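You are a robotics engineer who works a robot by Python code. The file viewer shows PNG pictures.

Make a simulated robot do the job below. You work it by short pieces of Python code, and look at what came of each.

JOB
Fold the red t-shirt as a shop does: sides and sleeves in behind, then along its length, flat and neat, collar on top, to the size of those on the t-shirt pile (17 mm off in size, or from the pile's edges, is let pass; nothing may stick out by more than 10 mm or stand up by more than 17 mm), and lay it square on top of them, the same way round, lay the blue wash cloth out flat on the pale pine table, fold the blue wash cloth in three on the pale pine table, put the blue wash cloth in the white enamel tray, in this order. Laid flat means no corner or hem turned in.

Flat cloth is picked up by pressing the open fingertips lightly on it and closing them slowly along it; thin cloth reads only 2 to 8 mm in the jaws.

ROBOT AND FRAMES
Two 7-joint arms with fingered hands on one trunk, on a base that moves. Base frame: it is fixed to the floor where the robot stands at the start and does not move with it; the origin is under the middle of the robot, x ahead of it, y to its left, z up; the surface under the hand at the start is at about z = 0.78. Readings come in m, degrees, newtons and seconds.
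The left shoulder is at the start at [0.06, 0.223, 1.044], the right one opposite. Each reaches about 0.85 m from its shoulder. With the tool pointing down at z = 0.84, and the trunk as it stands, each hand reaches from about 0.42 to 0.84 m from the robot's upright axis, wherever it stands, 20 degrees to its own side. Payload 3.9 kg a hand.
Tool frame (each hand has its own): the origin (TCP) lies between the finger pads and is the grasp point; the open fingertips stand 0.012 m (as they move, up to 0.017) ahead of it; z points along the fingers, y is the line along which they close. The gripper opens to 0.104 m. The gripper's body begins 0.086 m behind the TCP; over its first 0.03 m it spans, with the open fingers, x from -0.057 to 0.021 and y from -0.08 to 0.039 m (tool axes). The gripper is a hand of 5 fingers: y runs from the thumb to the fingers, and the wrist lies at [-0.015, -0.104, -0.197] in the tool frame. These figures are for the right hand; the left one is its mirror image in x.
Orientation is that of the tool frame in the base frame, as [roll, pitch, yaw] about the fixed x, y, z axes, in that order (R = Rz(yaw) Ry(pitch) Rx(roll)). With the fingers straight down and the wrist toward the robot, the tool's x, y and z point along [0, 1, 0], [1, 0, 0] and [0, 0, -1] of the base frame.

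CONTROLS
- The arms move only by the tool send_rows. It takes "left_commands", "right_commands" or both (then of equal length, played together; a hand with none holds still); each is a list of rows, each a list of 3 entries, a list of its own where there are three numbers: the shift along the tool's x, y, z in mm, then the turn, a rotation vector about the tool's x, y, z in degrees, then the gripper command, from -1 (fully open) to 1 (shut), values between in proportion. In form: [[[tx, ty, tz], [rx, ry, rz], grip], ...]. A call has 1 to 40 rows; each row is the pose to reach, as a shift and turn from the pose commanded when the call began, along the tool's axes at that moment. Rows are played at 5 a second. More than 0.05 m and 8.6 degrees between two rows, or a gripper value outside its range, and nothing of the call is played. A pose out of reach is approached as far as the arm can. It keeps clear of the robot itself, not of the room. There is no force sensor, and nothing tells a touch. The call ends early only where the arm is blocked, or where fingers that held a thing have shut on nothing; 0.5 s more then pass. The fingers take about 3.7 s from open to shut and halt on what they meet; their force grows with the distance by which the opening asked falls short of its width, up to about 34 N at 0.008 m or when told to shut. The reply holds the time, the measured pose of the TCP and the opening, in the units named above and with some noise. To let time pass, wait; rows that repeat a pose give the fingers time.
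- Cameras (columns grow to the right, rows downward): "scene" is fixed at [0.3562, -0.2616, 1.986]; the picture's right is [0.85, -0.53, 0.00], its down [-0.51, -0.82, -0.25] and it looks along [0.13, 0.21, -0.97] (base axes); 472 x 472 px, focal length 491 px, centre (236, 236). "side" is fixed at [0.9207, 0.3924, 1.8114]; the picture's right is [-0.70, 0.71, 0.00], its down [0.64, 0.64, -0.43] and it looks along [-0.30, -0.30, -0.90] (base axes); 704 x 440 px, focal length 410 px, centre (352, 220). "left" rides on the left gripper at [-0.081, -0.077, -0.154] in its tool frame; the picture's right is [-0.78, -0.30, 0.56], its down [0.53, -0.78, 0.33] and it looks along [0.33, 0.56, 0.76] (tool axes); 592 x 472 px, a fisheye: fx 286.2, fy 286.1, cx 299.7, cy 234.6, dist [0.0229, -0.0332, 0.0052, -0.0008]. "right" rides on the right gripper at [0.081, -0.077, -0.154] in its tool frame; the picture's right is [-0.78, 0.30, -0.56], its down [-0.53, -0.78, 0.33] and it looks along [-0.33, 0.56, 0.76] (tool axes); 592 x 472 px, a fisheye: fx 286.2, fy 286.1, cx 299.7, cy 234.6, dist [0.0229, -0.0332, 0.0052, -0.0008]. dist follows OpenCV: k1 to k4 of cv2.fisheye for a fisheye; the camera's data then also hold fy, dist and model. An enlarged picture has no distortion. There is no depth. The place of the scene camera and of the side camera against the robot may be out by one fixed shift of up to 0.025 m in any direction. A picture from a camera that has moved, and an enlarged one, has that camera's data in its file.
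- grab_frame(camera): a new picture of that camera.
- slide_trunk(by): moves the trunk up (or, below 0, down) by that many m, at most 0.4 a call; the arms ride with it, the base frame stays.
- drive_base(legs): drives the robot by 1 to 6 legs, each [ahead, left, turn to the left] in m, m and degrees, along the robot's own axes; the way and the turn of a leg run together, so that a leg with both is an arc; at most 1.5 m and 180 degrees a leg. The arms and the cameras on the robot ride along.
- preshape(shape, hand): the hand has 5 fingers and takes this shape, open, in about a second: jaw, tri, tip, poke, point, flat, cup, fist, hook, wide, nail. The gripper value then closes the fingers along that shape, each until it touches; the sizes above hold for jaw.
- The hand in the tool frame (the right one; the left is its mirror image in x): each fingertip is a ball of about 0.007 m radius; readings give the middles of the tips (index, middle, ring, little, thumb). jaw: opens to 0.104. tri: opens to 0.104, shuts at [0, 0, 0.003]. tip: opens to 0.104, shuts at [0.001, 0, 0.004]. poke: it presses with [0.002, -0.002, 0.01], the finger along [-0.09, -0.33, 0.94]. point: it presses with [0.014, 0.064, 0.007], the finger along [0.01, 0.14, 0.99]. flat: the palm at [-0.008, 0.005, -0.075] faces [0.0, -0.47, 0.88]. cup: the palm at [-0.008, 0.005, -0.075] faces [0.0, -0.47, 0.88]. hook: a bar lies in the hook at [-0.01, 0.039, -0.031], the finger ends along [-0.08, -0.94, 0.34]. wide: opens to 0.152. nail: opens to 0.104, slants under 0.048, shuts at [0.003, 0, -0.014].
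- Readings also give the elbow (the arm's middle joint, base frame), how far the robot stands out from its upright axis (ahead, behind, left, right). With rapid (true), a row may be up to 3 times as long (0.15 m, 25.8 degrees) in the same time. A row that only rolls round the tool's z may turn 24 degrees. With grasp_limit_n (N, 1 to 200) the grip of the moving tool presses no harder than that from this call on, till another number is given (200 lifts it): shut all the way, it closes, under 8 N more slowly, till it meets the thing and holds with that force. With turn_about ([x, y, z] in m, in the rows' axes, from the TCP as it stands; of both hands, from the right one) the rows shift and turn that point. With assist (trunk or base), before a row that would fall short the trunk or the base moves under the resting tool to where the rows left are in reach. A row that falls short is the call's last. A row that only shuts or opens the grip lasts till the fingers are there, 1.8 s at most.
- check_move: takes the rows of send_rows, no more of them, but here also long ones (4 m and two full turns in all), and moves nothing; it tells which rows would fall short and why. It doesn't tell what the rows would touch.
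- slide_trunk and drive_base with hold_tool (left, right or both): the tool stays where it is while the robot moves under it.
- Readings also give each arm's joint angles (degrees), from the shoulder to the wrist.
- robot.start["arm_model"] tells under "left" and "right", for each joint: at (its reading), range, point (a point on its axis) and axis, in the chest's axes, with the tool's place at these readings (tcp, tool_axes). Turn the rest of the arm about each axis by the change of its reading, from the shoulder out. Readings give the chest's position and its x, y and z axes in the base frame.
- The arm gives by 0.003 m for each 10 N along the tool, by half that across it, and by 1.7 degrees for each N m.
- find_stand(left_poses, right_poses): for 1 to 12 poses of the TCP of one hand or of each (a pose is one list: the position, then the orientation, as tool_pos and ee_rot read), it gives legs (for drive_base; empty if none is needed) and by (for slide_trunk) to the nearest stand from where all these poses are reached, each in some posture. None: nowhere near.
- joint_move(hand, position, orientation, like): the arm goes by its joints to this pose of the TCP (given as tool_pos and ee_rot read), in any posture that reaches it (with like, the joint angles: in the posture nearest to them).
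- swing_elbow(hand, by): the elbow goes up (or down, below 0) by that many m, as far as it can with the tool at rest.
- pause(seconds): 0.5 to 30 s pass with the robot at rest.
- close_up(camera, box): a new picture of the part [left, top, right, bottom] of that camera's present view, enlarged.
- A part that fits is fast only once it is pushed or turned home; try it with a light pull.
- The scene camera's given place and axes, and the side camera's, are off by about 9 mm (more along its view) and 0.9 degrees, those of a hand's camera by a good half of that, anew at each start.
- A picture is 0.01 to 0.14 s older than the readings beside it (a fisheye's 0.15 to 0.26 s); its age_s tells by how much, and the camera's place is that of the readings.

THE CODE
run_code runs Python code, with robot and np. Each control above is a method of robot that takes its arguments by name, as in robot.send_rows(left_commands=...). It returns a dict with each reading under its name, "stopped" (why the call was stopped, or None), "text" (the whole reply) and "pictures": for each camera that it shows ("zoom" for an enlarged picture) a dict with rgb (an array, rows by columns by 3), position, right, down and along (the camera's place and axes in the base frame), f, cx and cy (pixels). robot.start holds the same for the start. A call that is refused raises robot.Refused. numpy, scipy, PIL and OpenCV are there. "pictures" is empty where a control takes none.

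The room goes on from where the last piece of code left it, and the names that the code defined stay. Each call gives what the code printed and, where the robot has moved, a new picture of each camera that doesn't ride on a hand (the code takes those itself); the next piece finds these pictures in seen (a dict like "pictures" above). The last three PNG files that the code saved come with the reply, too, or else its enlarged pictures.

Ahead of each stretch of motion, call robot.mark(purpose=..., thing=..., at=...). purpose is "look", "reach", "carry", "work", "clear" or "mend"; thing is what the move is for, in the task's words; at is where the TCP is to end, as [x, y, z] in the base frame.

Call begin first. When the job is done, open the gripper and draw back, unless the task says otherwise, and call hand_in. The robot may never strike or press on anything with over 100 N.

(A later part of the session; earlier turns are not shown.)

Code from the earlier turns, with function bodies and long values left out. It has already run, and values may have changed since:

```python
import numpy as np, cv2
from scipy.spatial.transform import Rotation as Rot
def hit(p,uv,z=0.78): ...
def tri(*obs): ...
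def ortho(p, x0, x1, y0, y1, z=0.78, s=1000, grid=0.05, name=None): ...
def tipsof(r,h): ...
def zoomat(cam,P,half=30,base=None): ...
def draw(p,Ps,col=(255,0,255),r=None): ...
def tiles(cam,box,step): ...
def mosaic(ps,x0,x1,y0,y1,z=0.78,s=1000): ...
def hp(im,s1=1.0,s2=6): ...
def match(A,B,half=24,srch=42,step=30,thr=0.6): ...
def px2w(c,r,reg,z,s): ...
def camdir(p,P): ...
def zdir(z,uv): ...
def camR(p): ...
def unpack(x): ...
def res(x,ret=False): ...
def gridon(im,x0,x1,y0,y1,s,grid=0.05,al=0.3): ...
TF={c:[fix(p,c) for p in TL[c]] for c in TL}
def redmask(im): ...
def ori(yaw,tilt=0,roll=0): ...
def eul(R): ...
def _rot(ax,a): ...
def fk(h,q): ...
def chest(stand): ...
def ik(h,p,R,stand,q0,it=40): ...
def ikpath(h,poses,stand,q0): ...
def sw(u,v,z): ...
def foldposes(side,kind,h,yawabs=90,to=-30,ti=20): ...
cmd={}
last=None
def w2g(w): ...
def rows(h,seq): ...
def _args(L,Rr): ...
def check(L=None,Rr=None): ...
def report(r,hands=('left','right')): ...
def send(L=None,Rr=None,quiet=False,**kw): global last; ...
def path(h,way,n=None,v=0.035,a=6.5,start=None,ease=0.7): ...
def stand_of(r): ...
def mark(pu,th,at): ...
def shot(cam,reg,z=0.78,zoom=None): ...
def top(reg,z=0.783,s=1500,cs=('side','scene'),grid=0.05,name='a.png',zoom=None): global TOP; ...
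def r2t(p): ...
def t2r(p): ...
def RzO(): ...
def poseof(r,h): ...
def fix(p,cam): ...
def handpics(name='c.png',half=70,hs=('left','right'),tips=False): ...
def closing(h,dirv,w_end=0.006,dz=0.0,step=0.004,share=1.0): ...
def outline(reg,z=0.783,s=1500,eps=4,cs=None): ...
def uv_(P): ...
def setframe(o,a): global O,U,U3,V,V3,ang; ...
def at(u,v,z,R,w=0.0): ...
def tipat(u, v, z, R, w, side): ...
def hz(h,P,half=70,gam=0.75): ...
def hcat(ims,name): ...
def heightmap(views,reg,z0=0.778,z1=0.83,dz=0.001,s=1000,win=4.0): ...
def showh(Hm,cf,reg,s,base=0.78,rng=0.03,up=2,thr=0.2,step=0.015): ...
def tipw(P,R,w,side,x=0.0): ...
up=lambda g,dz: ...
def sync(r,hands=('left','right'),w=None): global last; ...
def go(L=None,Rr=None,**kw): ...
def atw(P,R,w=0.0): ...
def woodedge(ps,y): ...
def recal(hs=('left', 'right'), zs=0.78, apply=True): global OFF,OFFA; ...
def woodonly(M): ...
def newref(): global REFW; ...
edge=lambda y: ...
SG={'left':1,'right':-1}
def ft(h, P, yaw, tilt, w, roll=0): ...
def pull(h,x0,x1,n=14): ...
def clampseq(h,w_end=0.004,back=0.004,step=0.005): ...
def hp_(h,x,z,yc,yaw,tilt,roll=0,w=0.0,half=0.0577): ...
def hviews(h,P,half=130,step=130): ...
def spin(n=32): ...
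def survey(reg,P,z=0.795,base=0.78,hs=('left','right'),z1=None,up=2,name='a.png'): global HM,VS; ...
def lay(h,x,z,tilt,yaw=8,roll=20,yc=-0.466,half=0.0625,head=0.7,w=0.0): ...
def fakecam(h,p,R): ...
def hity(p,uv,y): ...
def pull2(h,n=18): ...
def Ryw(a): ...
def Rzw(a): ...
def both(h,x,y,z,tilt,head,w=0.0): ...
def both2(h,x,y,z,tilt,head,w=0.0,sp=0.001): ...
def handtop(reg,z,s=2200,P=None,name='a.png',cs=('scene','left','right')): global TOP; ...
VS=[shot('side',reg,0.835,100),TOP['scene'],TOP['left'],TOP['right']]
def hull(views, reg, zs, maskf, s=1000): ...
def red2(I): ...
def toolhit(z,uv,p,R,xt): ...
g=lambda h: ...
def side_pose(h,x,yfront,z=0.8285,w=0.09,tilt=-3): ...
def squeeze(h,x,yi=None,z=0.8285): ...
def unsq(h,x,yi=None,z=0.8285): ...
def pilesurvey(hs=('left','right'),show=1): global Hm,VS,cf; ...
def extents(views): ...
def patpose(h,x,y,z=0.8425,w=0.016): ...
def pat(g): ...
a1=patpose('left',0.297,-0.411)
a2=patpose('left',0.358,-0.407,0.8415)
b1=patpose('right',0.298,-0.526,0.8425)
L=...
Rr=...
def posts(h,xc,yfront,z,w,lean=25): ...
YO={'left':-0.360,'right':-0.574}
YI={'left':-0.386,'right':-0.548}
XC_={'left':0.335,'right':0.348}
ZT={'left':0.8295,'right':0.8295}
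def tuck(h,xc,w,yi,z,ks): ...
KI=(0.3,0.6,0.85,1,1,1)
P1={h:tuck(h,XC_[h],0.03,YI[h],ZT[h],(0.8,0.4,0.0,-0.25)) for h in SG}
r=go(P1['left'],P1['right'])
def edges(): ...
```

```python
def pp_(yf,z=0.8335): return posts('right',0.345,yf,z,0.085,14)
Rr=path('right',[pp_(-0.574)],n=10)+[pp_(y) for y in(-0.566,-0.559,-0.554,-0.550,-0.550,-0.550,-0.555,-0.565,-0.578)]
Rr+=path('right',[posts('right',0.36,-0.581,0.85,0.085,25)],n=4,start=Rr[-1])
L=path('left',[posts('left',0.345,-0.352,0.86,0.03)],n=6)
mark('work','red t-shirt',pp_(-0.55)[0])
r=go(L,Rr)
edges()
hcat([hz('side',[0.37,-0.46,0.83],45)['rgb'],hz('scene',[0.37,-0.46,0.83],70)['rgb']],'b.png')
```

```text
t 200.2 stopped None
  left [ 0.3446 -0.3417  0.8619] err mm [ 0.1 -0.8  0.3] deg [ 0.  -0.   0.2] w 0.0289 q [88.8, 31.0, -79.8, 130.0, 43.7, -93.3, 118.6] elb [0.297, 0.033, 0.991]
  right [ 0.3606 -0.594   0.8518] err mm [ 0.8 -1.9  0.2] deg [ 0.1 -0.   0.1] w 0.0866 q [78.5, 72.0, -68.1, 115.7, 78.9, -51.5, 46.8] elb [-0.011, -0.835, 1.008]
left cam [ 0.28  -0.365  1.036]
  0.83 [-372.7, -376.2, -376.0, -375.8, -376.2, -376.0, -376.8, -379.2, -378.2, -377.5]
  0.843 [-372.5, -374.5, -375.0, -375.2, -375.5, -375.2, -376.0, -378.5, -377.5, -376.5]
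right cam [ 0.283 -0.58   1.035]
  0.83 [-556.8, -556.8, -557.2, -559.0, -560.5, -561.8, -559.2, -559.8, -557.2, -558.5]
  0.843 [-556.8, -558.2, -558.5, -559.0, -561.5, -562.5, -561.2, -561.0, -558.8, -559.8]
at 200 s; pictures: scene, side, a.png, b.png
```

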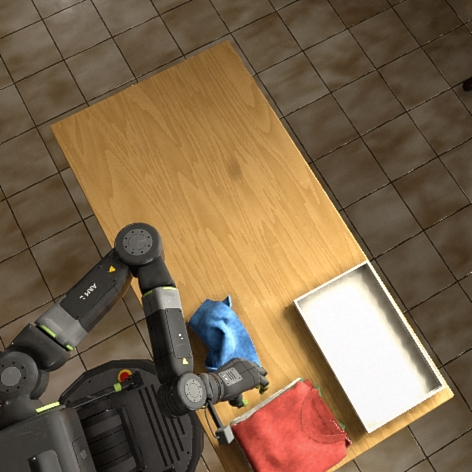

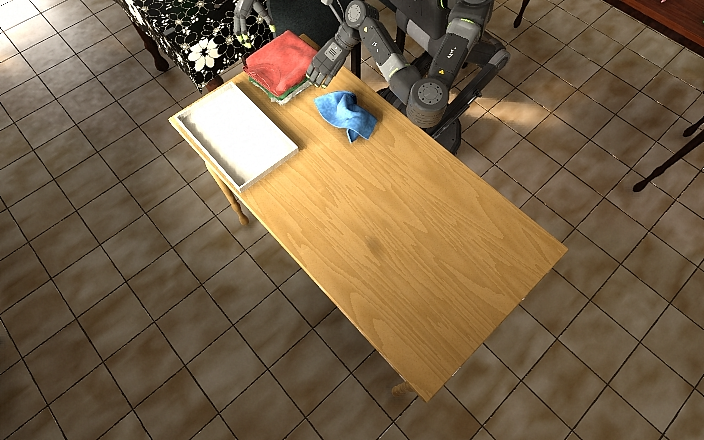

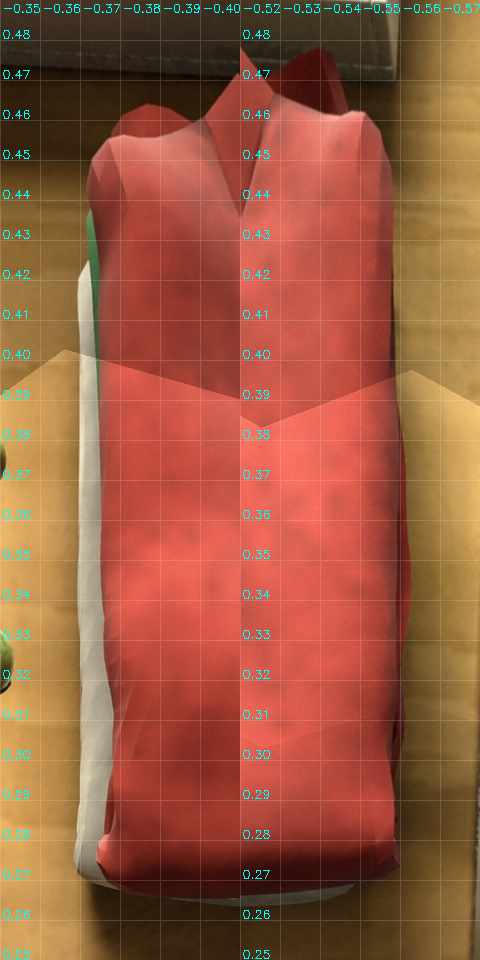

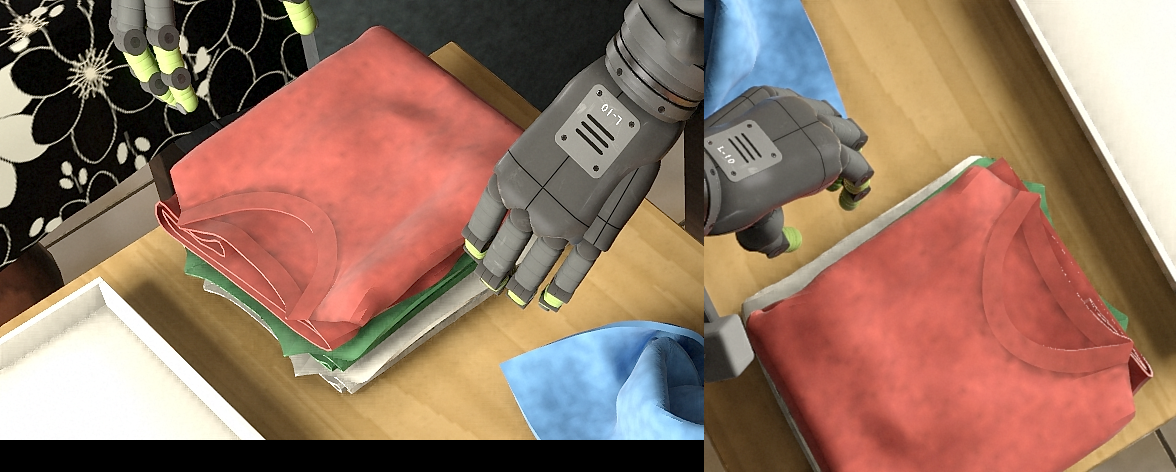

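```python
def pp_(yf,z=0.8275): return posts('right',0.349,yf,z,0.012,25)
Rr=path('right',[pp_(-0.574)],n=14)+[pp_(y) for y in(-0.565,-0.556,-0.549,-0.546,-0.546,-0.546,-0.552,-0.564,-0.578)]
Rr+=path('right',[posts('right',0.37,-0.585,0.875,0.02,22),(np.array([0.44,-0.56,0.935]),ori(32,-10,4),0.03)],n=13,start=Rr[-1])
L=[cmd['left']]*23+path('left',[(np.array([0.44,-0.345,0.935]),ori(-32,-10,-4),0.03)],n=13)
mark('work','red t-shirt',pp_(-0.546)[0])
r=go(L,Rr)
pilesurvey(show=3);extents(VS[2:])
hcat([hz('left',[0.36,-0.44,0.835],110)['rgb'],hz('right',[0.36,-0.49,0.835],110)['rgb']],'c.png')
```

```text
t 207.9 stopped None
  left [ 0.4404 -0.346   0.9363] err mm [ 0.4 -1.   1.3] deg [ 0.2 -0.1 -0. ] w 0.0289 q [103.1, 24.3, -75.7, 92.3, 76.7, -83.7, 45.6] elb [0.311, -0.005, 1.068]
  right [ 0.44   -0.5606  0.9352] err mm [ 0.  -0.6  0.2] deg [ 0.1  0.  -0.1] w 0.0281 q [98.4, 42.5, -68.7, 84.9, 89.5, -82.7, 3.1] elb [0.143, -0.759, 1.046]
0.826 [(-0.37, -0.556), (-0.37, -0.556), (-0.369, -0.556), (-0.368, -0.557), (-0.37, -0.554), (-0.371, -0.553), (-0.368, -0.554)] [(0.264, 0.481), (0.262, 0.477), (0.261, 0.48)]
0.834 [(-0.37, -0.555), (-0.37, -0.555), (-0.37, -0.555), (-0.369, -0.556), (-0.37, -0.554), (-0.371, -0.553), (-0.367, -0.554)] [(0.267, 0.48), (0.265, 0.474), (0.264, 0.476)]
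0.842 [(-0.372, -0.554), (-0.371, -0.554), (-0.37, -0.554), (-0.369, -0.553), (-0.371, -0.553), (-0.371, -0.552), (-0.371, -0.553)] [(0.269, 0.477), (0.267, 0.47), (0.267, 0.472)]
0.85 [(-0.376, -0.549), (-0.375, -0.549), (-0.373, -0.549), (-0.373, -0.548), (-0.373, -0.549), (-0.374, -0.547), (-0.375, -0.548)] [(0.272, 0.471), (0.27, 0.467), (0.27, 0.469)]
at 208 s; pictures: scene, side, a.png, c.png
```

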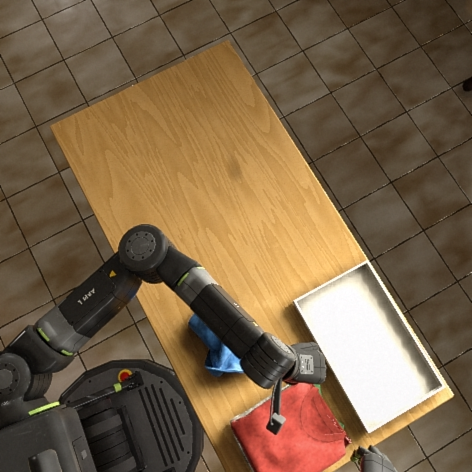

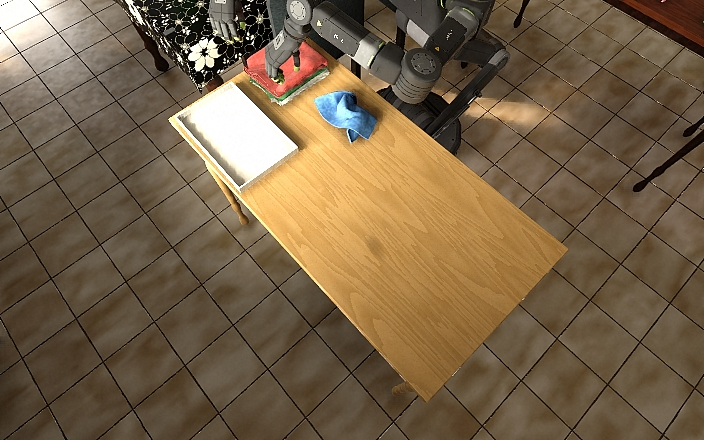

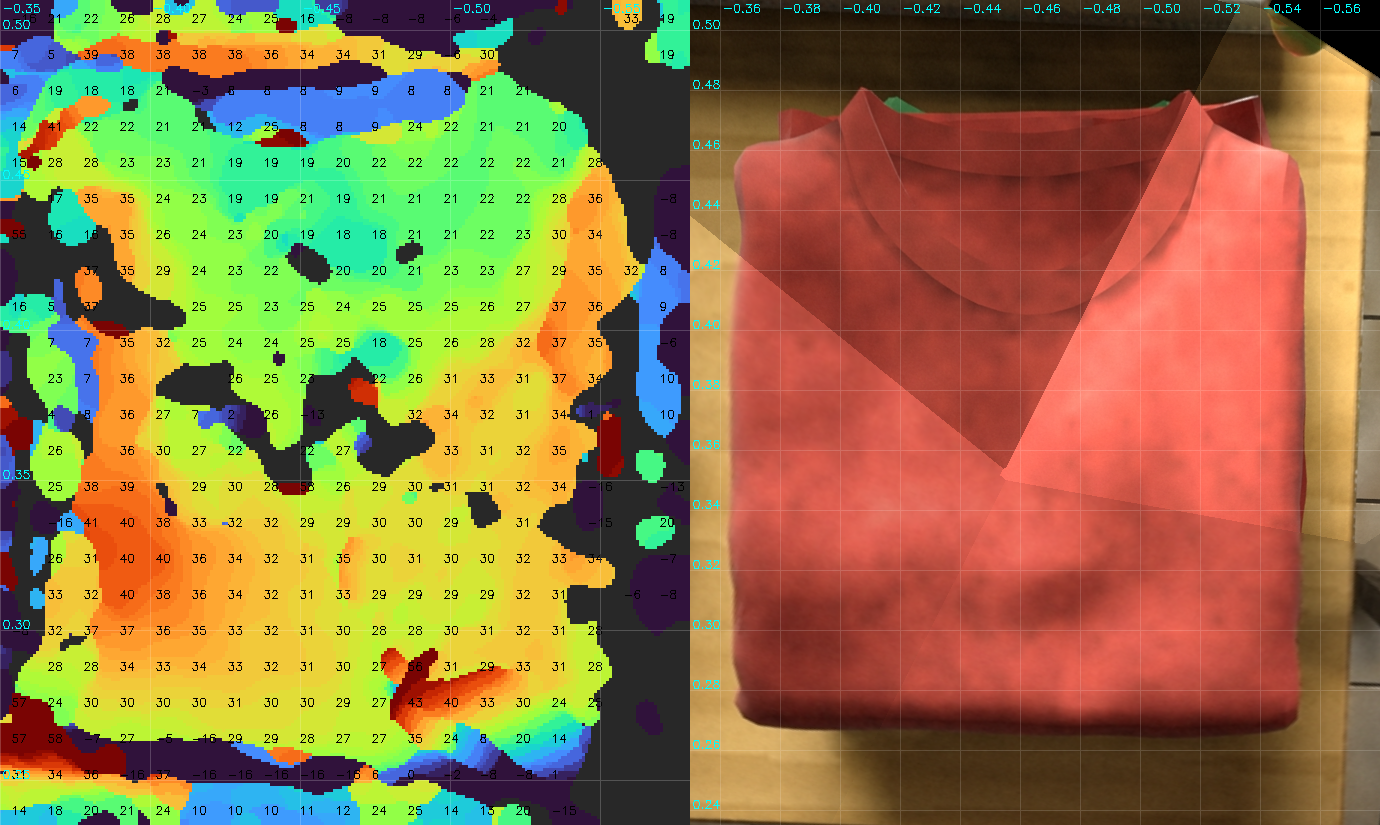

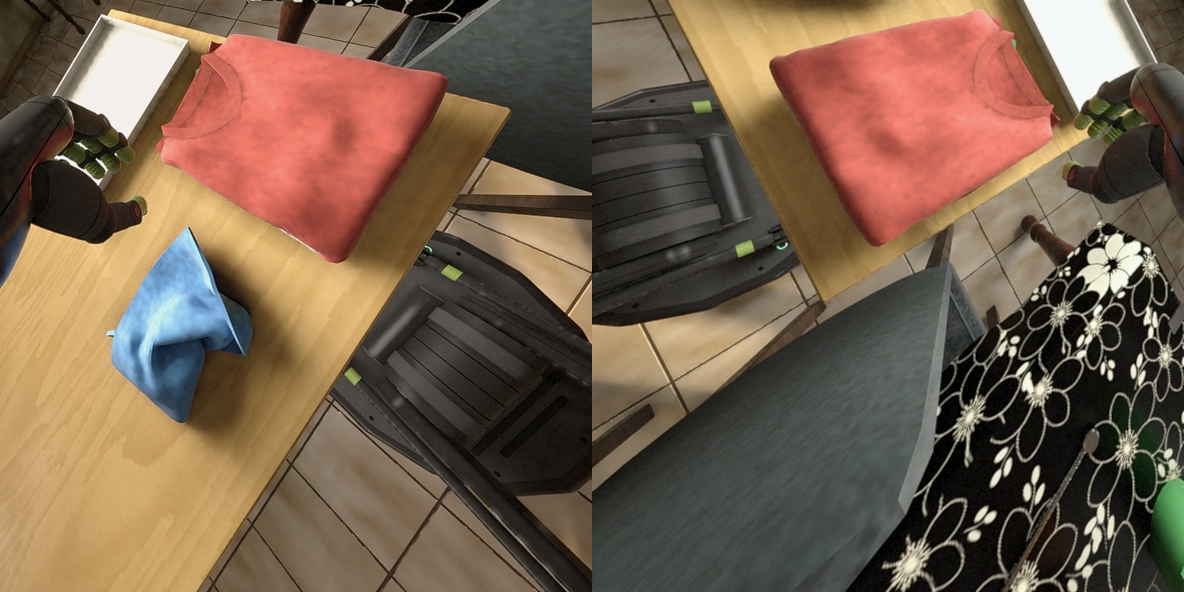

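```python
Pb=[0.355,-0.21,0.80]
BZ={'left':hz('left',Pb,75),'side':hz('side',Pb,37),'scene':hz('scene',Pb,55),'right':hz('right',Pb,60)}
hcat([BZ['left']['rgb'],BZ['right']['rgb']],'a.png');hcat([BZ['side']['rgb'],BZ['scene']['rgb']],'b.png')
reg=(0.25,0.46,-0.34,-0.07)
hcat([gridon(mosaic(TF[c],*reg,z=0.795,s=2500),*reg,2500,0.02,0.15) for c in('right','side')],'c.png')
```

```text
at 208 s; pictures: a.png, b.png, c.png
```

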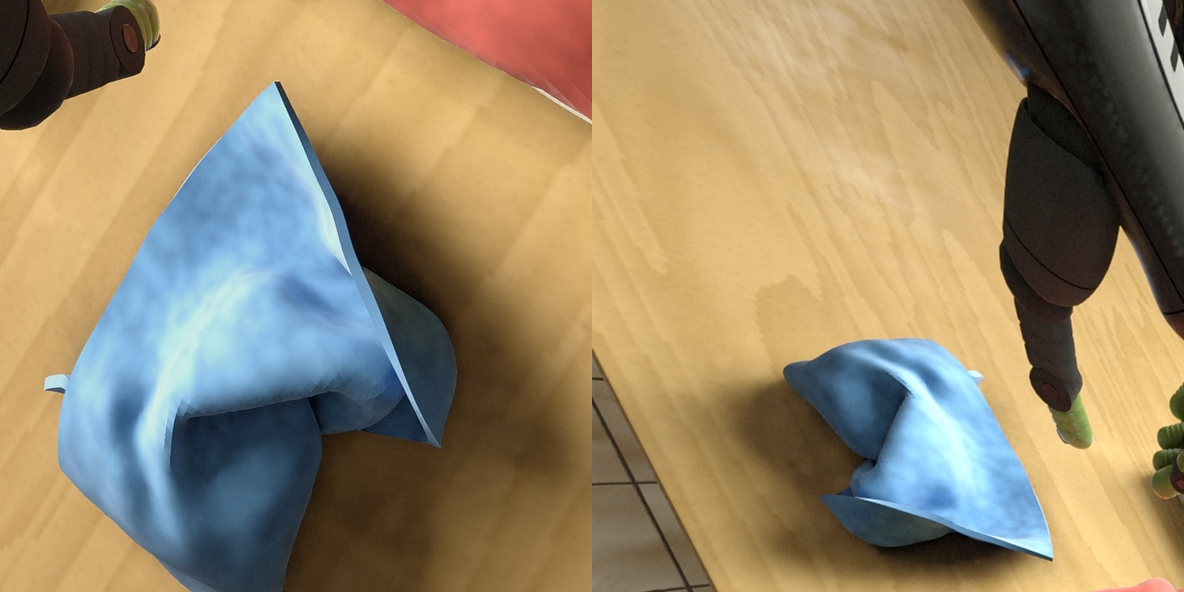

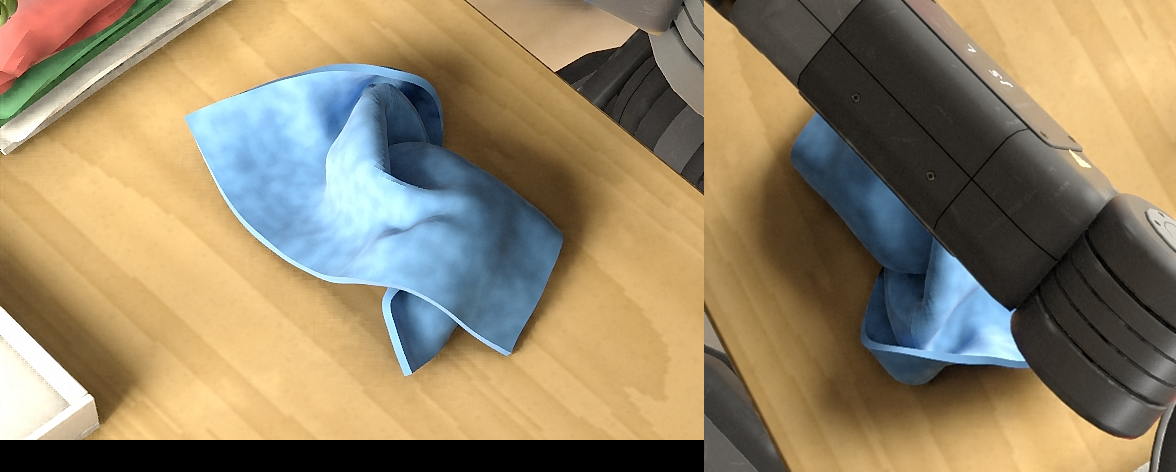

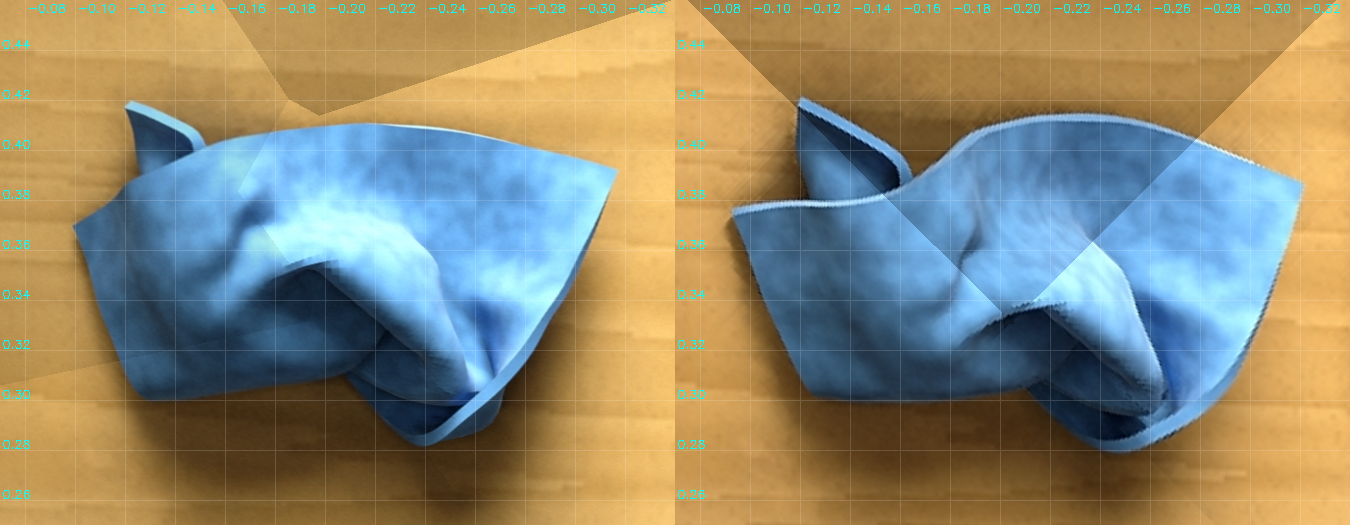

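```python
import inspect
Pc=[0.35,-0.205,0.80]
BZ={}
BZ['side']=hz('side',Pc,60)
BZ['scene']=hz('scene',Pc,65)
BZ['left']=hz('left',Pc,150)
BZ['right']=hz('right',Pc,110)
for k in BZ: print(k,BZ[k]['rgb'].shape)
hcat([BZ['side']['rgb'],BZ['scene']['rgb']],'a.png')
hcat([BZ['left']['rgb'],BZ['right']['rgb']],'b.png')
top((0.15,0.85,-0.65,0.55),0.781,700,name='c.png',grid=0.1);
```

```text
side (440, 704, 3)
scene (472, 472, 3)
left (592, 592, 3)
right (592, 592, 3)
at 208 s; pictures: a.png, b.png, c.png
```

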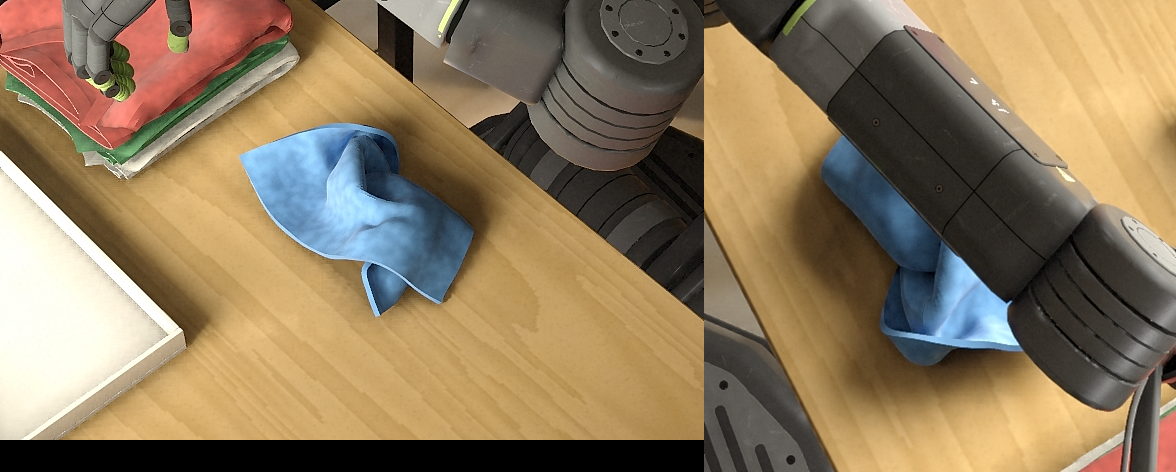

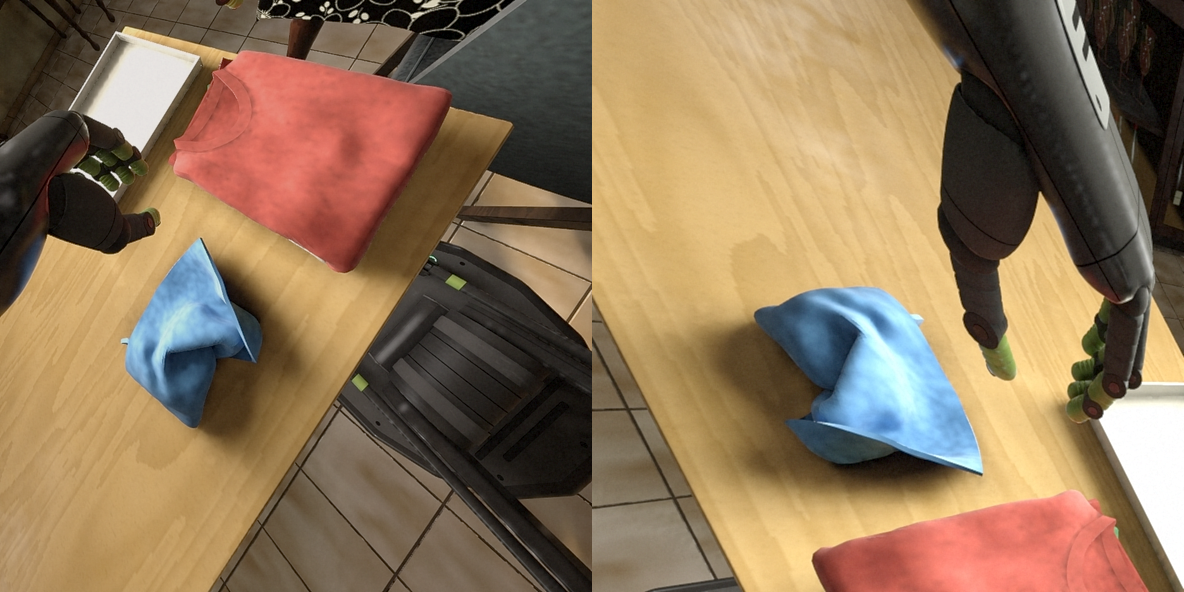

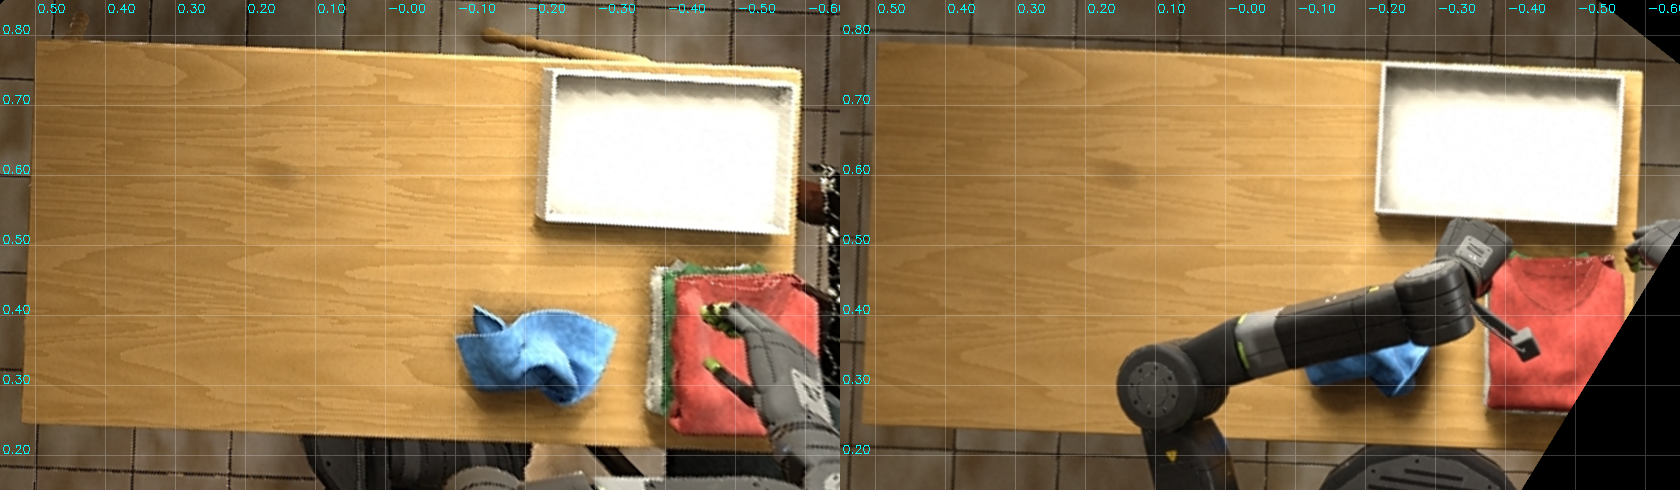

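```python
BZ['side']=hz('side',Pc,36)
BZ['left']=hz('left',Pc,62)
BZ['right']=hz('right',Pc,55)
big=lambda p,k=1.5:cv2.resize(p['rgb'],None,fx=k,fy=k,interpolation=cv2.INTER_CUBIC)
hcat([big(BZ['side'],2)],'a.png')
hcat([big(BZ['left']),big(BZ['right'])],'b.png')
survey((0.25,0.45,-0.34,-0.07),Pc,z=0.80,z1=0.86,name='c.png')
```

```text
at 208 s; pictures: a.png, b.png, c.png
```

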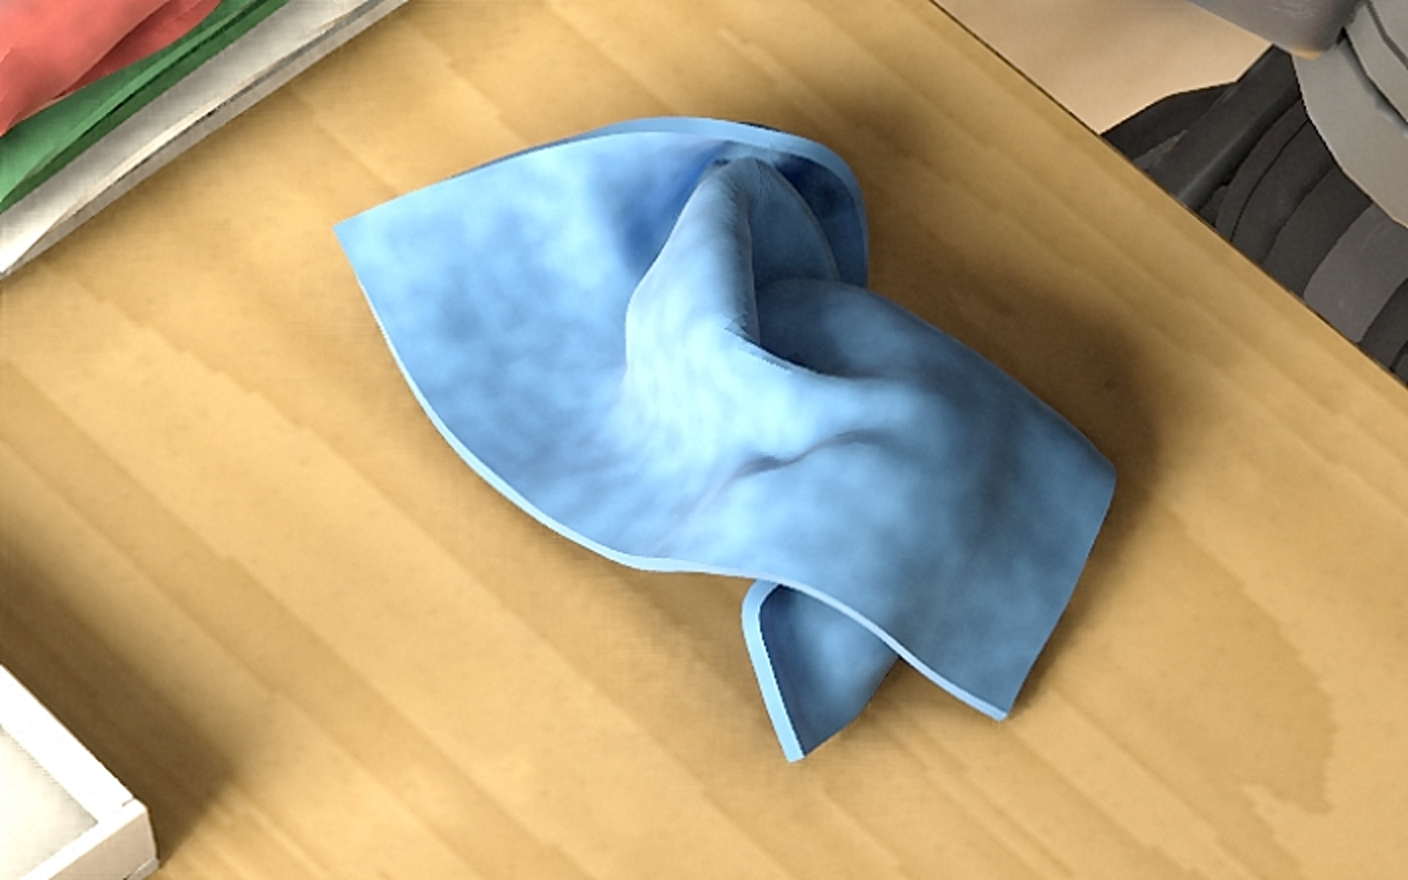

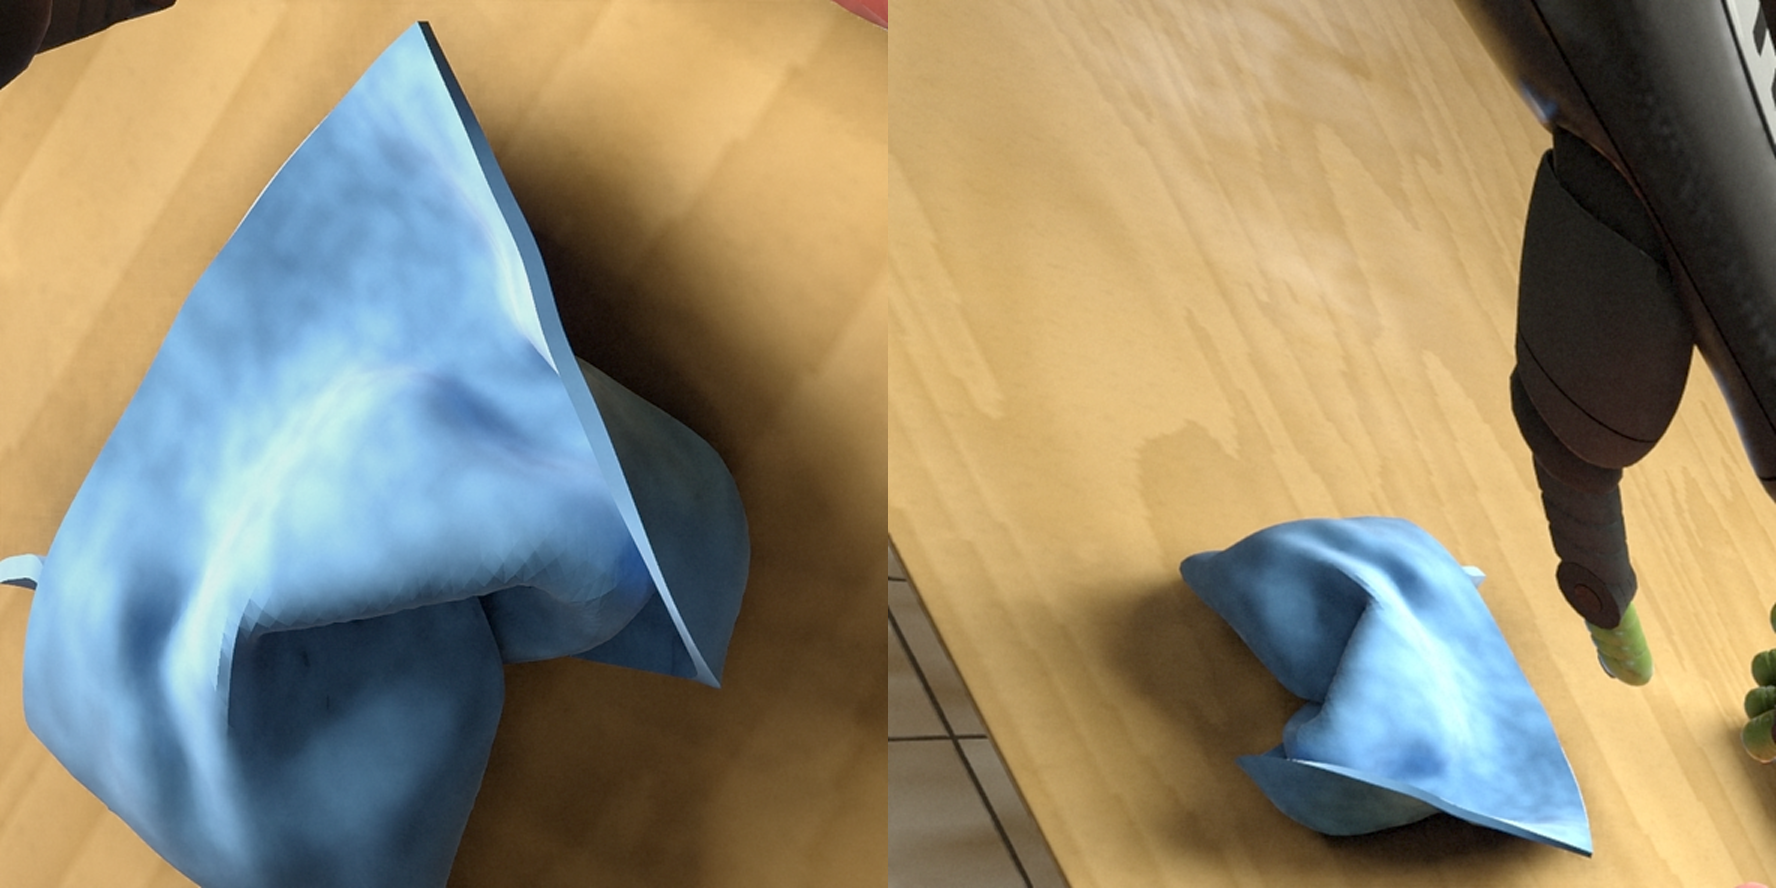

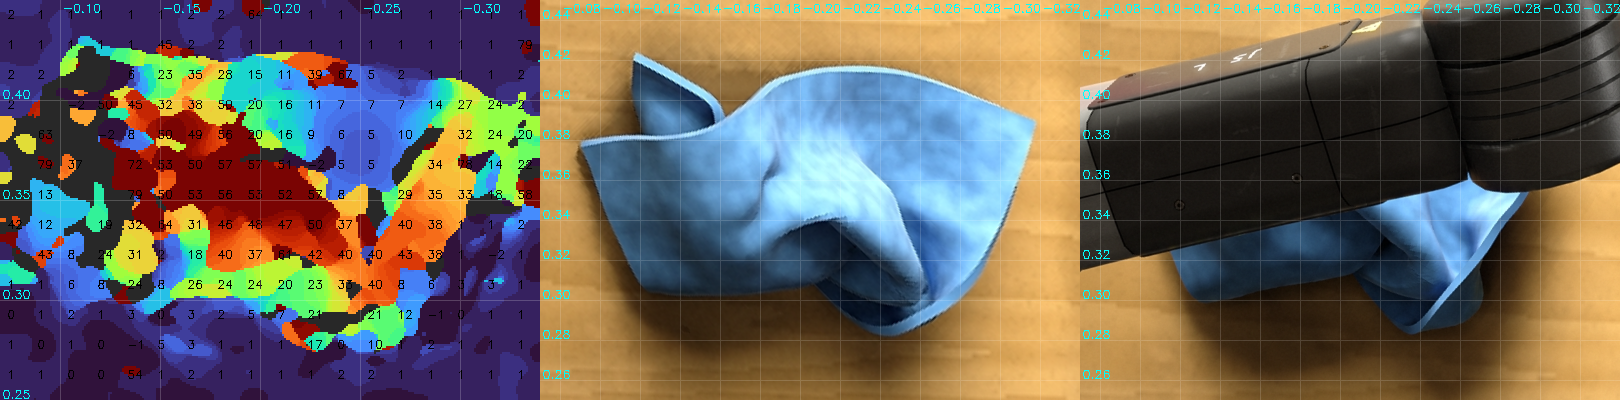

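```python
S,Lp,Rp=BZ['side'],BZ['left'],BZ['right']
A3=tri((S,(335/2,228/2)),(Lp,(422/1.5,22/1.5)),(Rp,((1592-888)/1.5,855/1.5)));print('A',A3)
B3=tri((S,(795/2,760/2)),(Rp,((1484-888)/1.5,573/1.5)));print('B',B3)
print('C',[hit(S,(1005/2,718/2),z).round(4) for z in(0.782,0.79,0.80)])
print('D',[hit(S,(1115/2,470/2),z).round(4) for z in(0.782,0.79,0.80)])
print('D tri',tri((S,(1115/2,470/2)),(Rp,((1183-888)/1.5,565/1.5))))
print('E tri',tri((Lp,(720/1.5,686/1.5)),(Rp,((1238-888)/1.5,758/1.5))))
BZ['left2']=hz('left',[0.35,-0.14,0.80],55)
BZ['scene']=hz('scene',Pc,45)
hcat([big(BZ['left2']),big(BZ['scene'],1.8)],'a.png')
print(last['text'] if 'text' in last else '')
```

```text
A (array([ 0.39262468, -0.31254964,  0.80612401]), [0.0002, 0.0004, 0.0004])
B (array([ 0.41889877, -0.1212078 ,  0.79291537]), [0.0004, 0.0004])
C [array([ 0.3678, -0.0991,  0.782 ]), array([ 0.3722, -0.0951,  0.79  ]), array([ 0.3776, -0.0902,  0.8   ])]
D [array([ 0.2937, -0.1325,  0.782 ]), array([ 0.2987, -0.1283,  0.79  ]), array([ 0.3049, -0.123 ,  0.8   ])]
D tri (array([ 0.30101508, -0.12681162,  0.79280851]), [0.0005, 0.0005])
E tri (array([ 0.28530256, -0.23738142,  0.80290015]), [0.0007, 0.0007])
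time_s: 207.9
left_tool_pos: [0.4398, -0.3465, 0.9363]
left_ee_rot: [-170.0, 3.7, 58.6]
left_grip_width: 0.0289
left_shape: jaw
left_fingertips: [[-0.0063, 0.0222, 0.0042], [0.0108, 0.0224, 0.0044], [0.0277, 0.0218, 0.0], [0.0429, 0.0251, -0.0122], [0.0001, -0.0227, 0.0032]]
left_joint angles: [103.1, 24.3, -75.7, 92.3, 76.7, -83.7, 45.6]
left_elbow: [0.311, -0.005, 1.068]
right_tool_pos: [0.4392, -0.5611, 0.9352]
right_ee_rot: [-170.0, -4.0, 121.1]
right_grip_width: 0.0281
right_shape: jaw
right_fingertips: [[0.0061, 0.0211, 0.0038], [-0.0114, 0.0219, 0.004], [-0.0273, 0.0222, 0.0003], [-0.0422, 0.0247, -0.0122], [-0.0003, -0.022, 0.0026]]
right_joint angles: [98.4, 42.5, -68.7, 84.9, 89.5, -82.7, 3.1]
right_elbow: [0.143, -0.759, 1.046]
left joints allow a turn about the tool's z of: [110.0, -120.0]
right joints allow a turn about the tool's z of: [150.0, -70.0]
trunk travel left (down, up): [-0.17, 0.221]
robot x, y, heading: [-0.1048, -0.2856, -8.6]
stands out: [0.65, 0.42, 0.41, 0.51]
chest position: [-0.079, -0.2897, 1.052]
chest axes: [[0.973, -0.1496, -0.1759], [0.1521, 0.9884, 0.0007], [0.1738, -0.0274, 0.9844]]
at 208 s; pictures: a.png
```

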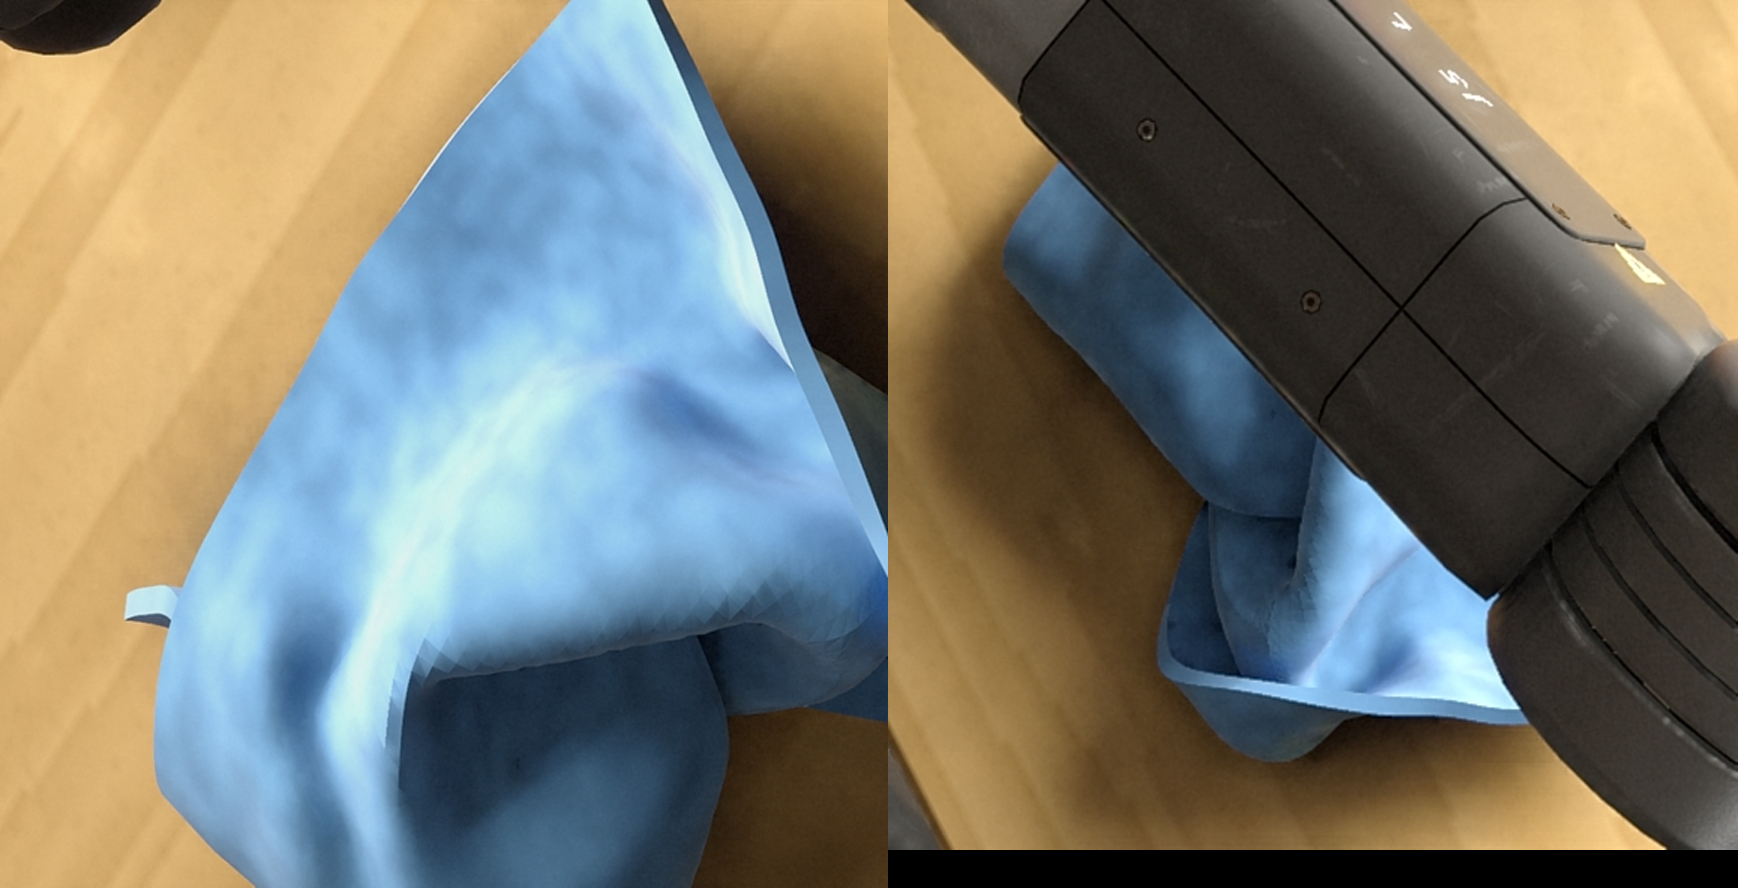

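```python
def legto(x,y,hd,r=None):
    r=r or last;x0,y0,h0=r['robot x, y, heading'];th=np.radians(hd-h0)
    d=Rot.from_euler('z',-(h0+(hd-h0)/2),degrees=True).apply([x-x0,y-y0,0])[:2]/(np.sinc(th/2/np.pi))
    return [[float(d[0]),float(d[1]),float(hd-h0)]]
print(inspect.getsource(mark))
lg=legto(-0.11,-0.05,-2.3);print(lg)
mark('reach','blue wash cloth',[0.44,-0.05,0.936])
r=robot.drive_base(legs=lg);print(r['stopped'],r['robot x, y, heading'])
last=r;recal();sync(r);report(r)
BZ['side']=hz('side',Pc,36);BZ['scene']=hz('scene',Pc,45)
BZ['left']=hz('left',Pc,75);BZ['right']=hz('right',Pc,85)
hcat([big(BZ['side']),big(BZ['scene'])],'a.png')
hcat([big(BZ['left']),big(BZ['right'])],'b.png')
```

```text
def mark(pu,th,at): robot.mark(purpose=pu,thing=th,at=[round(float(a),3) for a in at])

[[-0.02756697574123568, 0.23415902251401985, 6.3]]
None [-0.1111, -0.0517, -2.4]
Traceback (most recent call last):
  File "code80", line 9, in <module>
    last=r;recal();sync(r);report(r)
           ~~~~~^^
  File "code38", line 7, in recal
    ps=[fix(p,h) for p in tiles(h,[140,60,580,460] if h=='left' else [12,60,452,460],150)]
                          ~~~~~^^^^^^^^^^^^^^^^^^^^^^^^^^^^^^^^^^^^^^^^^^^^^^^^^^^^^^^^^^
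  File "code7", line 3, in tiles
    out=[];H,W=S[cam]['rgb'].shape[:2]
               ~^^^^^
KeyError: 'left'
at 210 s; pictures: scene, side
```

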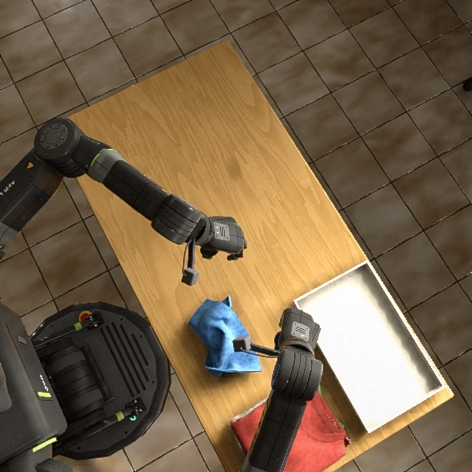

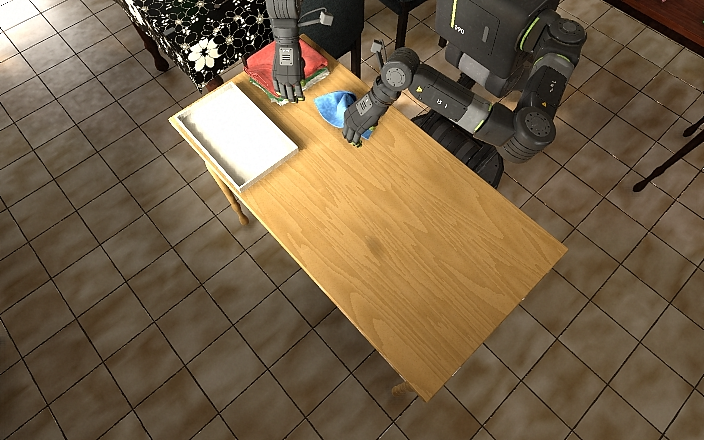

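```python
Sside_old=S;Lp_old,Rp_old=Lp,Rp
S=robot.start['pictures'];print(S.keys())
last=r;recal();sync(r);report(r)
BZ['side']=hz('side',Pc,36);BZ['scene']=hz('scene',Pc,50)
BZ['left']=hz('left',[0.35,-0.16,0.80],85);BZ['right']=hz('right',Pc,105)
hcat([big(BZ['side']),big(BZ['scene'],1.8)],'a.png')
hcat([big(BZ['left']),big(BZ['right'])],'b.png')
```

```text
dict_keys(['scene', 'right', 'left', 'side'])
left 181 [-0.0003  0.0026  0.    ]
right 362 [0.0001 0.0011 0.    ]
off [-0.0002  0.0012  0.0492] med res 0.34
t 210.1 stopped None
  left [ 0.4386 -0.0528  0.9358] err mm [0. 0. 0.] deg [0. 0. 0.] w 0.0289 q [103.1, 24.4, -75.8, 92.5, 76.6, -83.7, 45.8] elb [0.274, 0.274, 1.067]
  right [ 0.4616 -0.2668  0.9356] err mm [0. 0. 0.] deg [0. 0. 0.] w 0.0281 q [98.4, 42.5, -68.7, 84.9, 89.5, -82.7, 3.1] elb [0.188, -0.494, 1.046]
at 210 s; pictures: a.png, b.png
```

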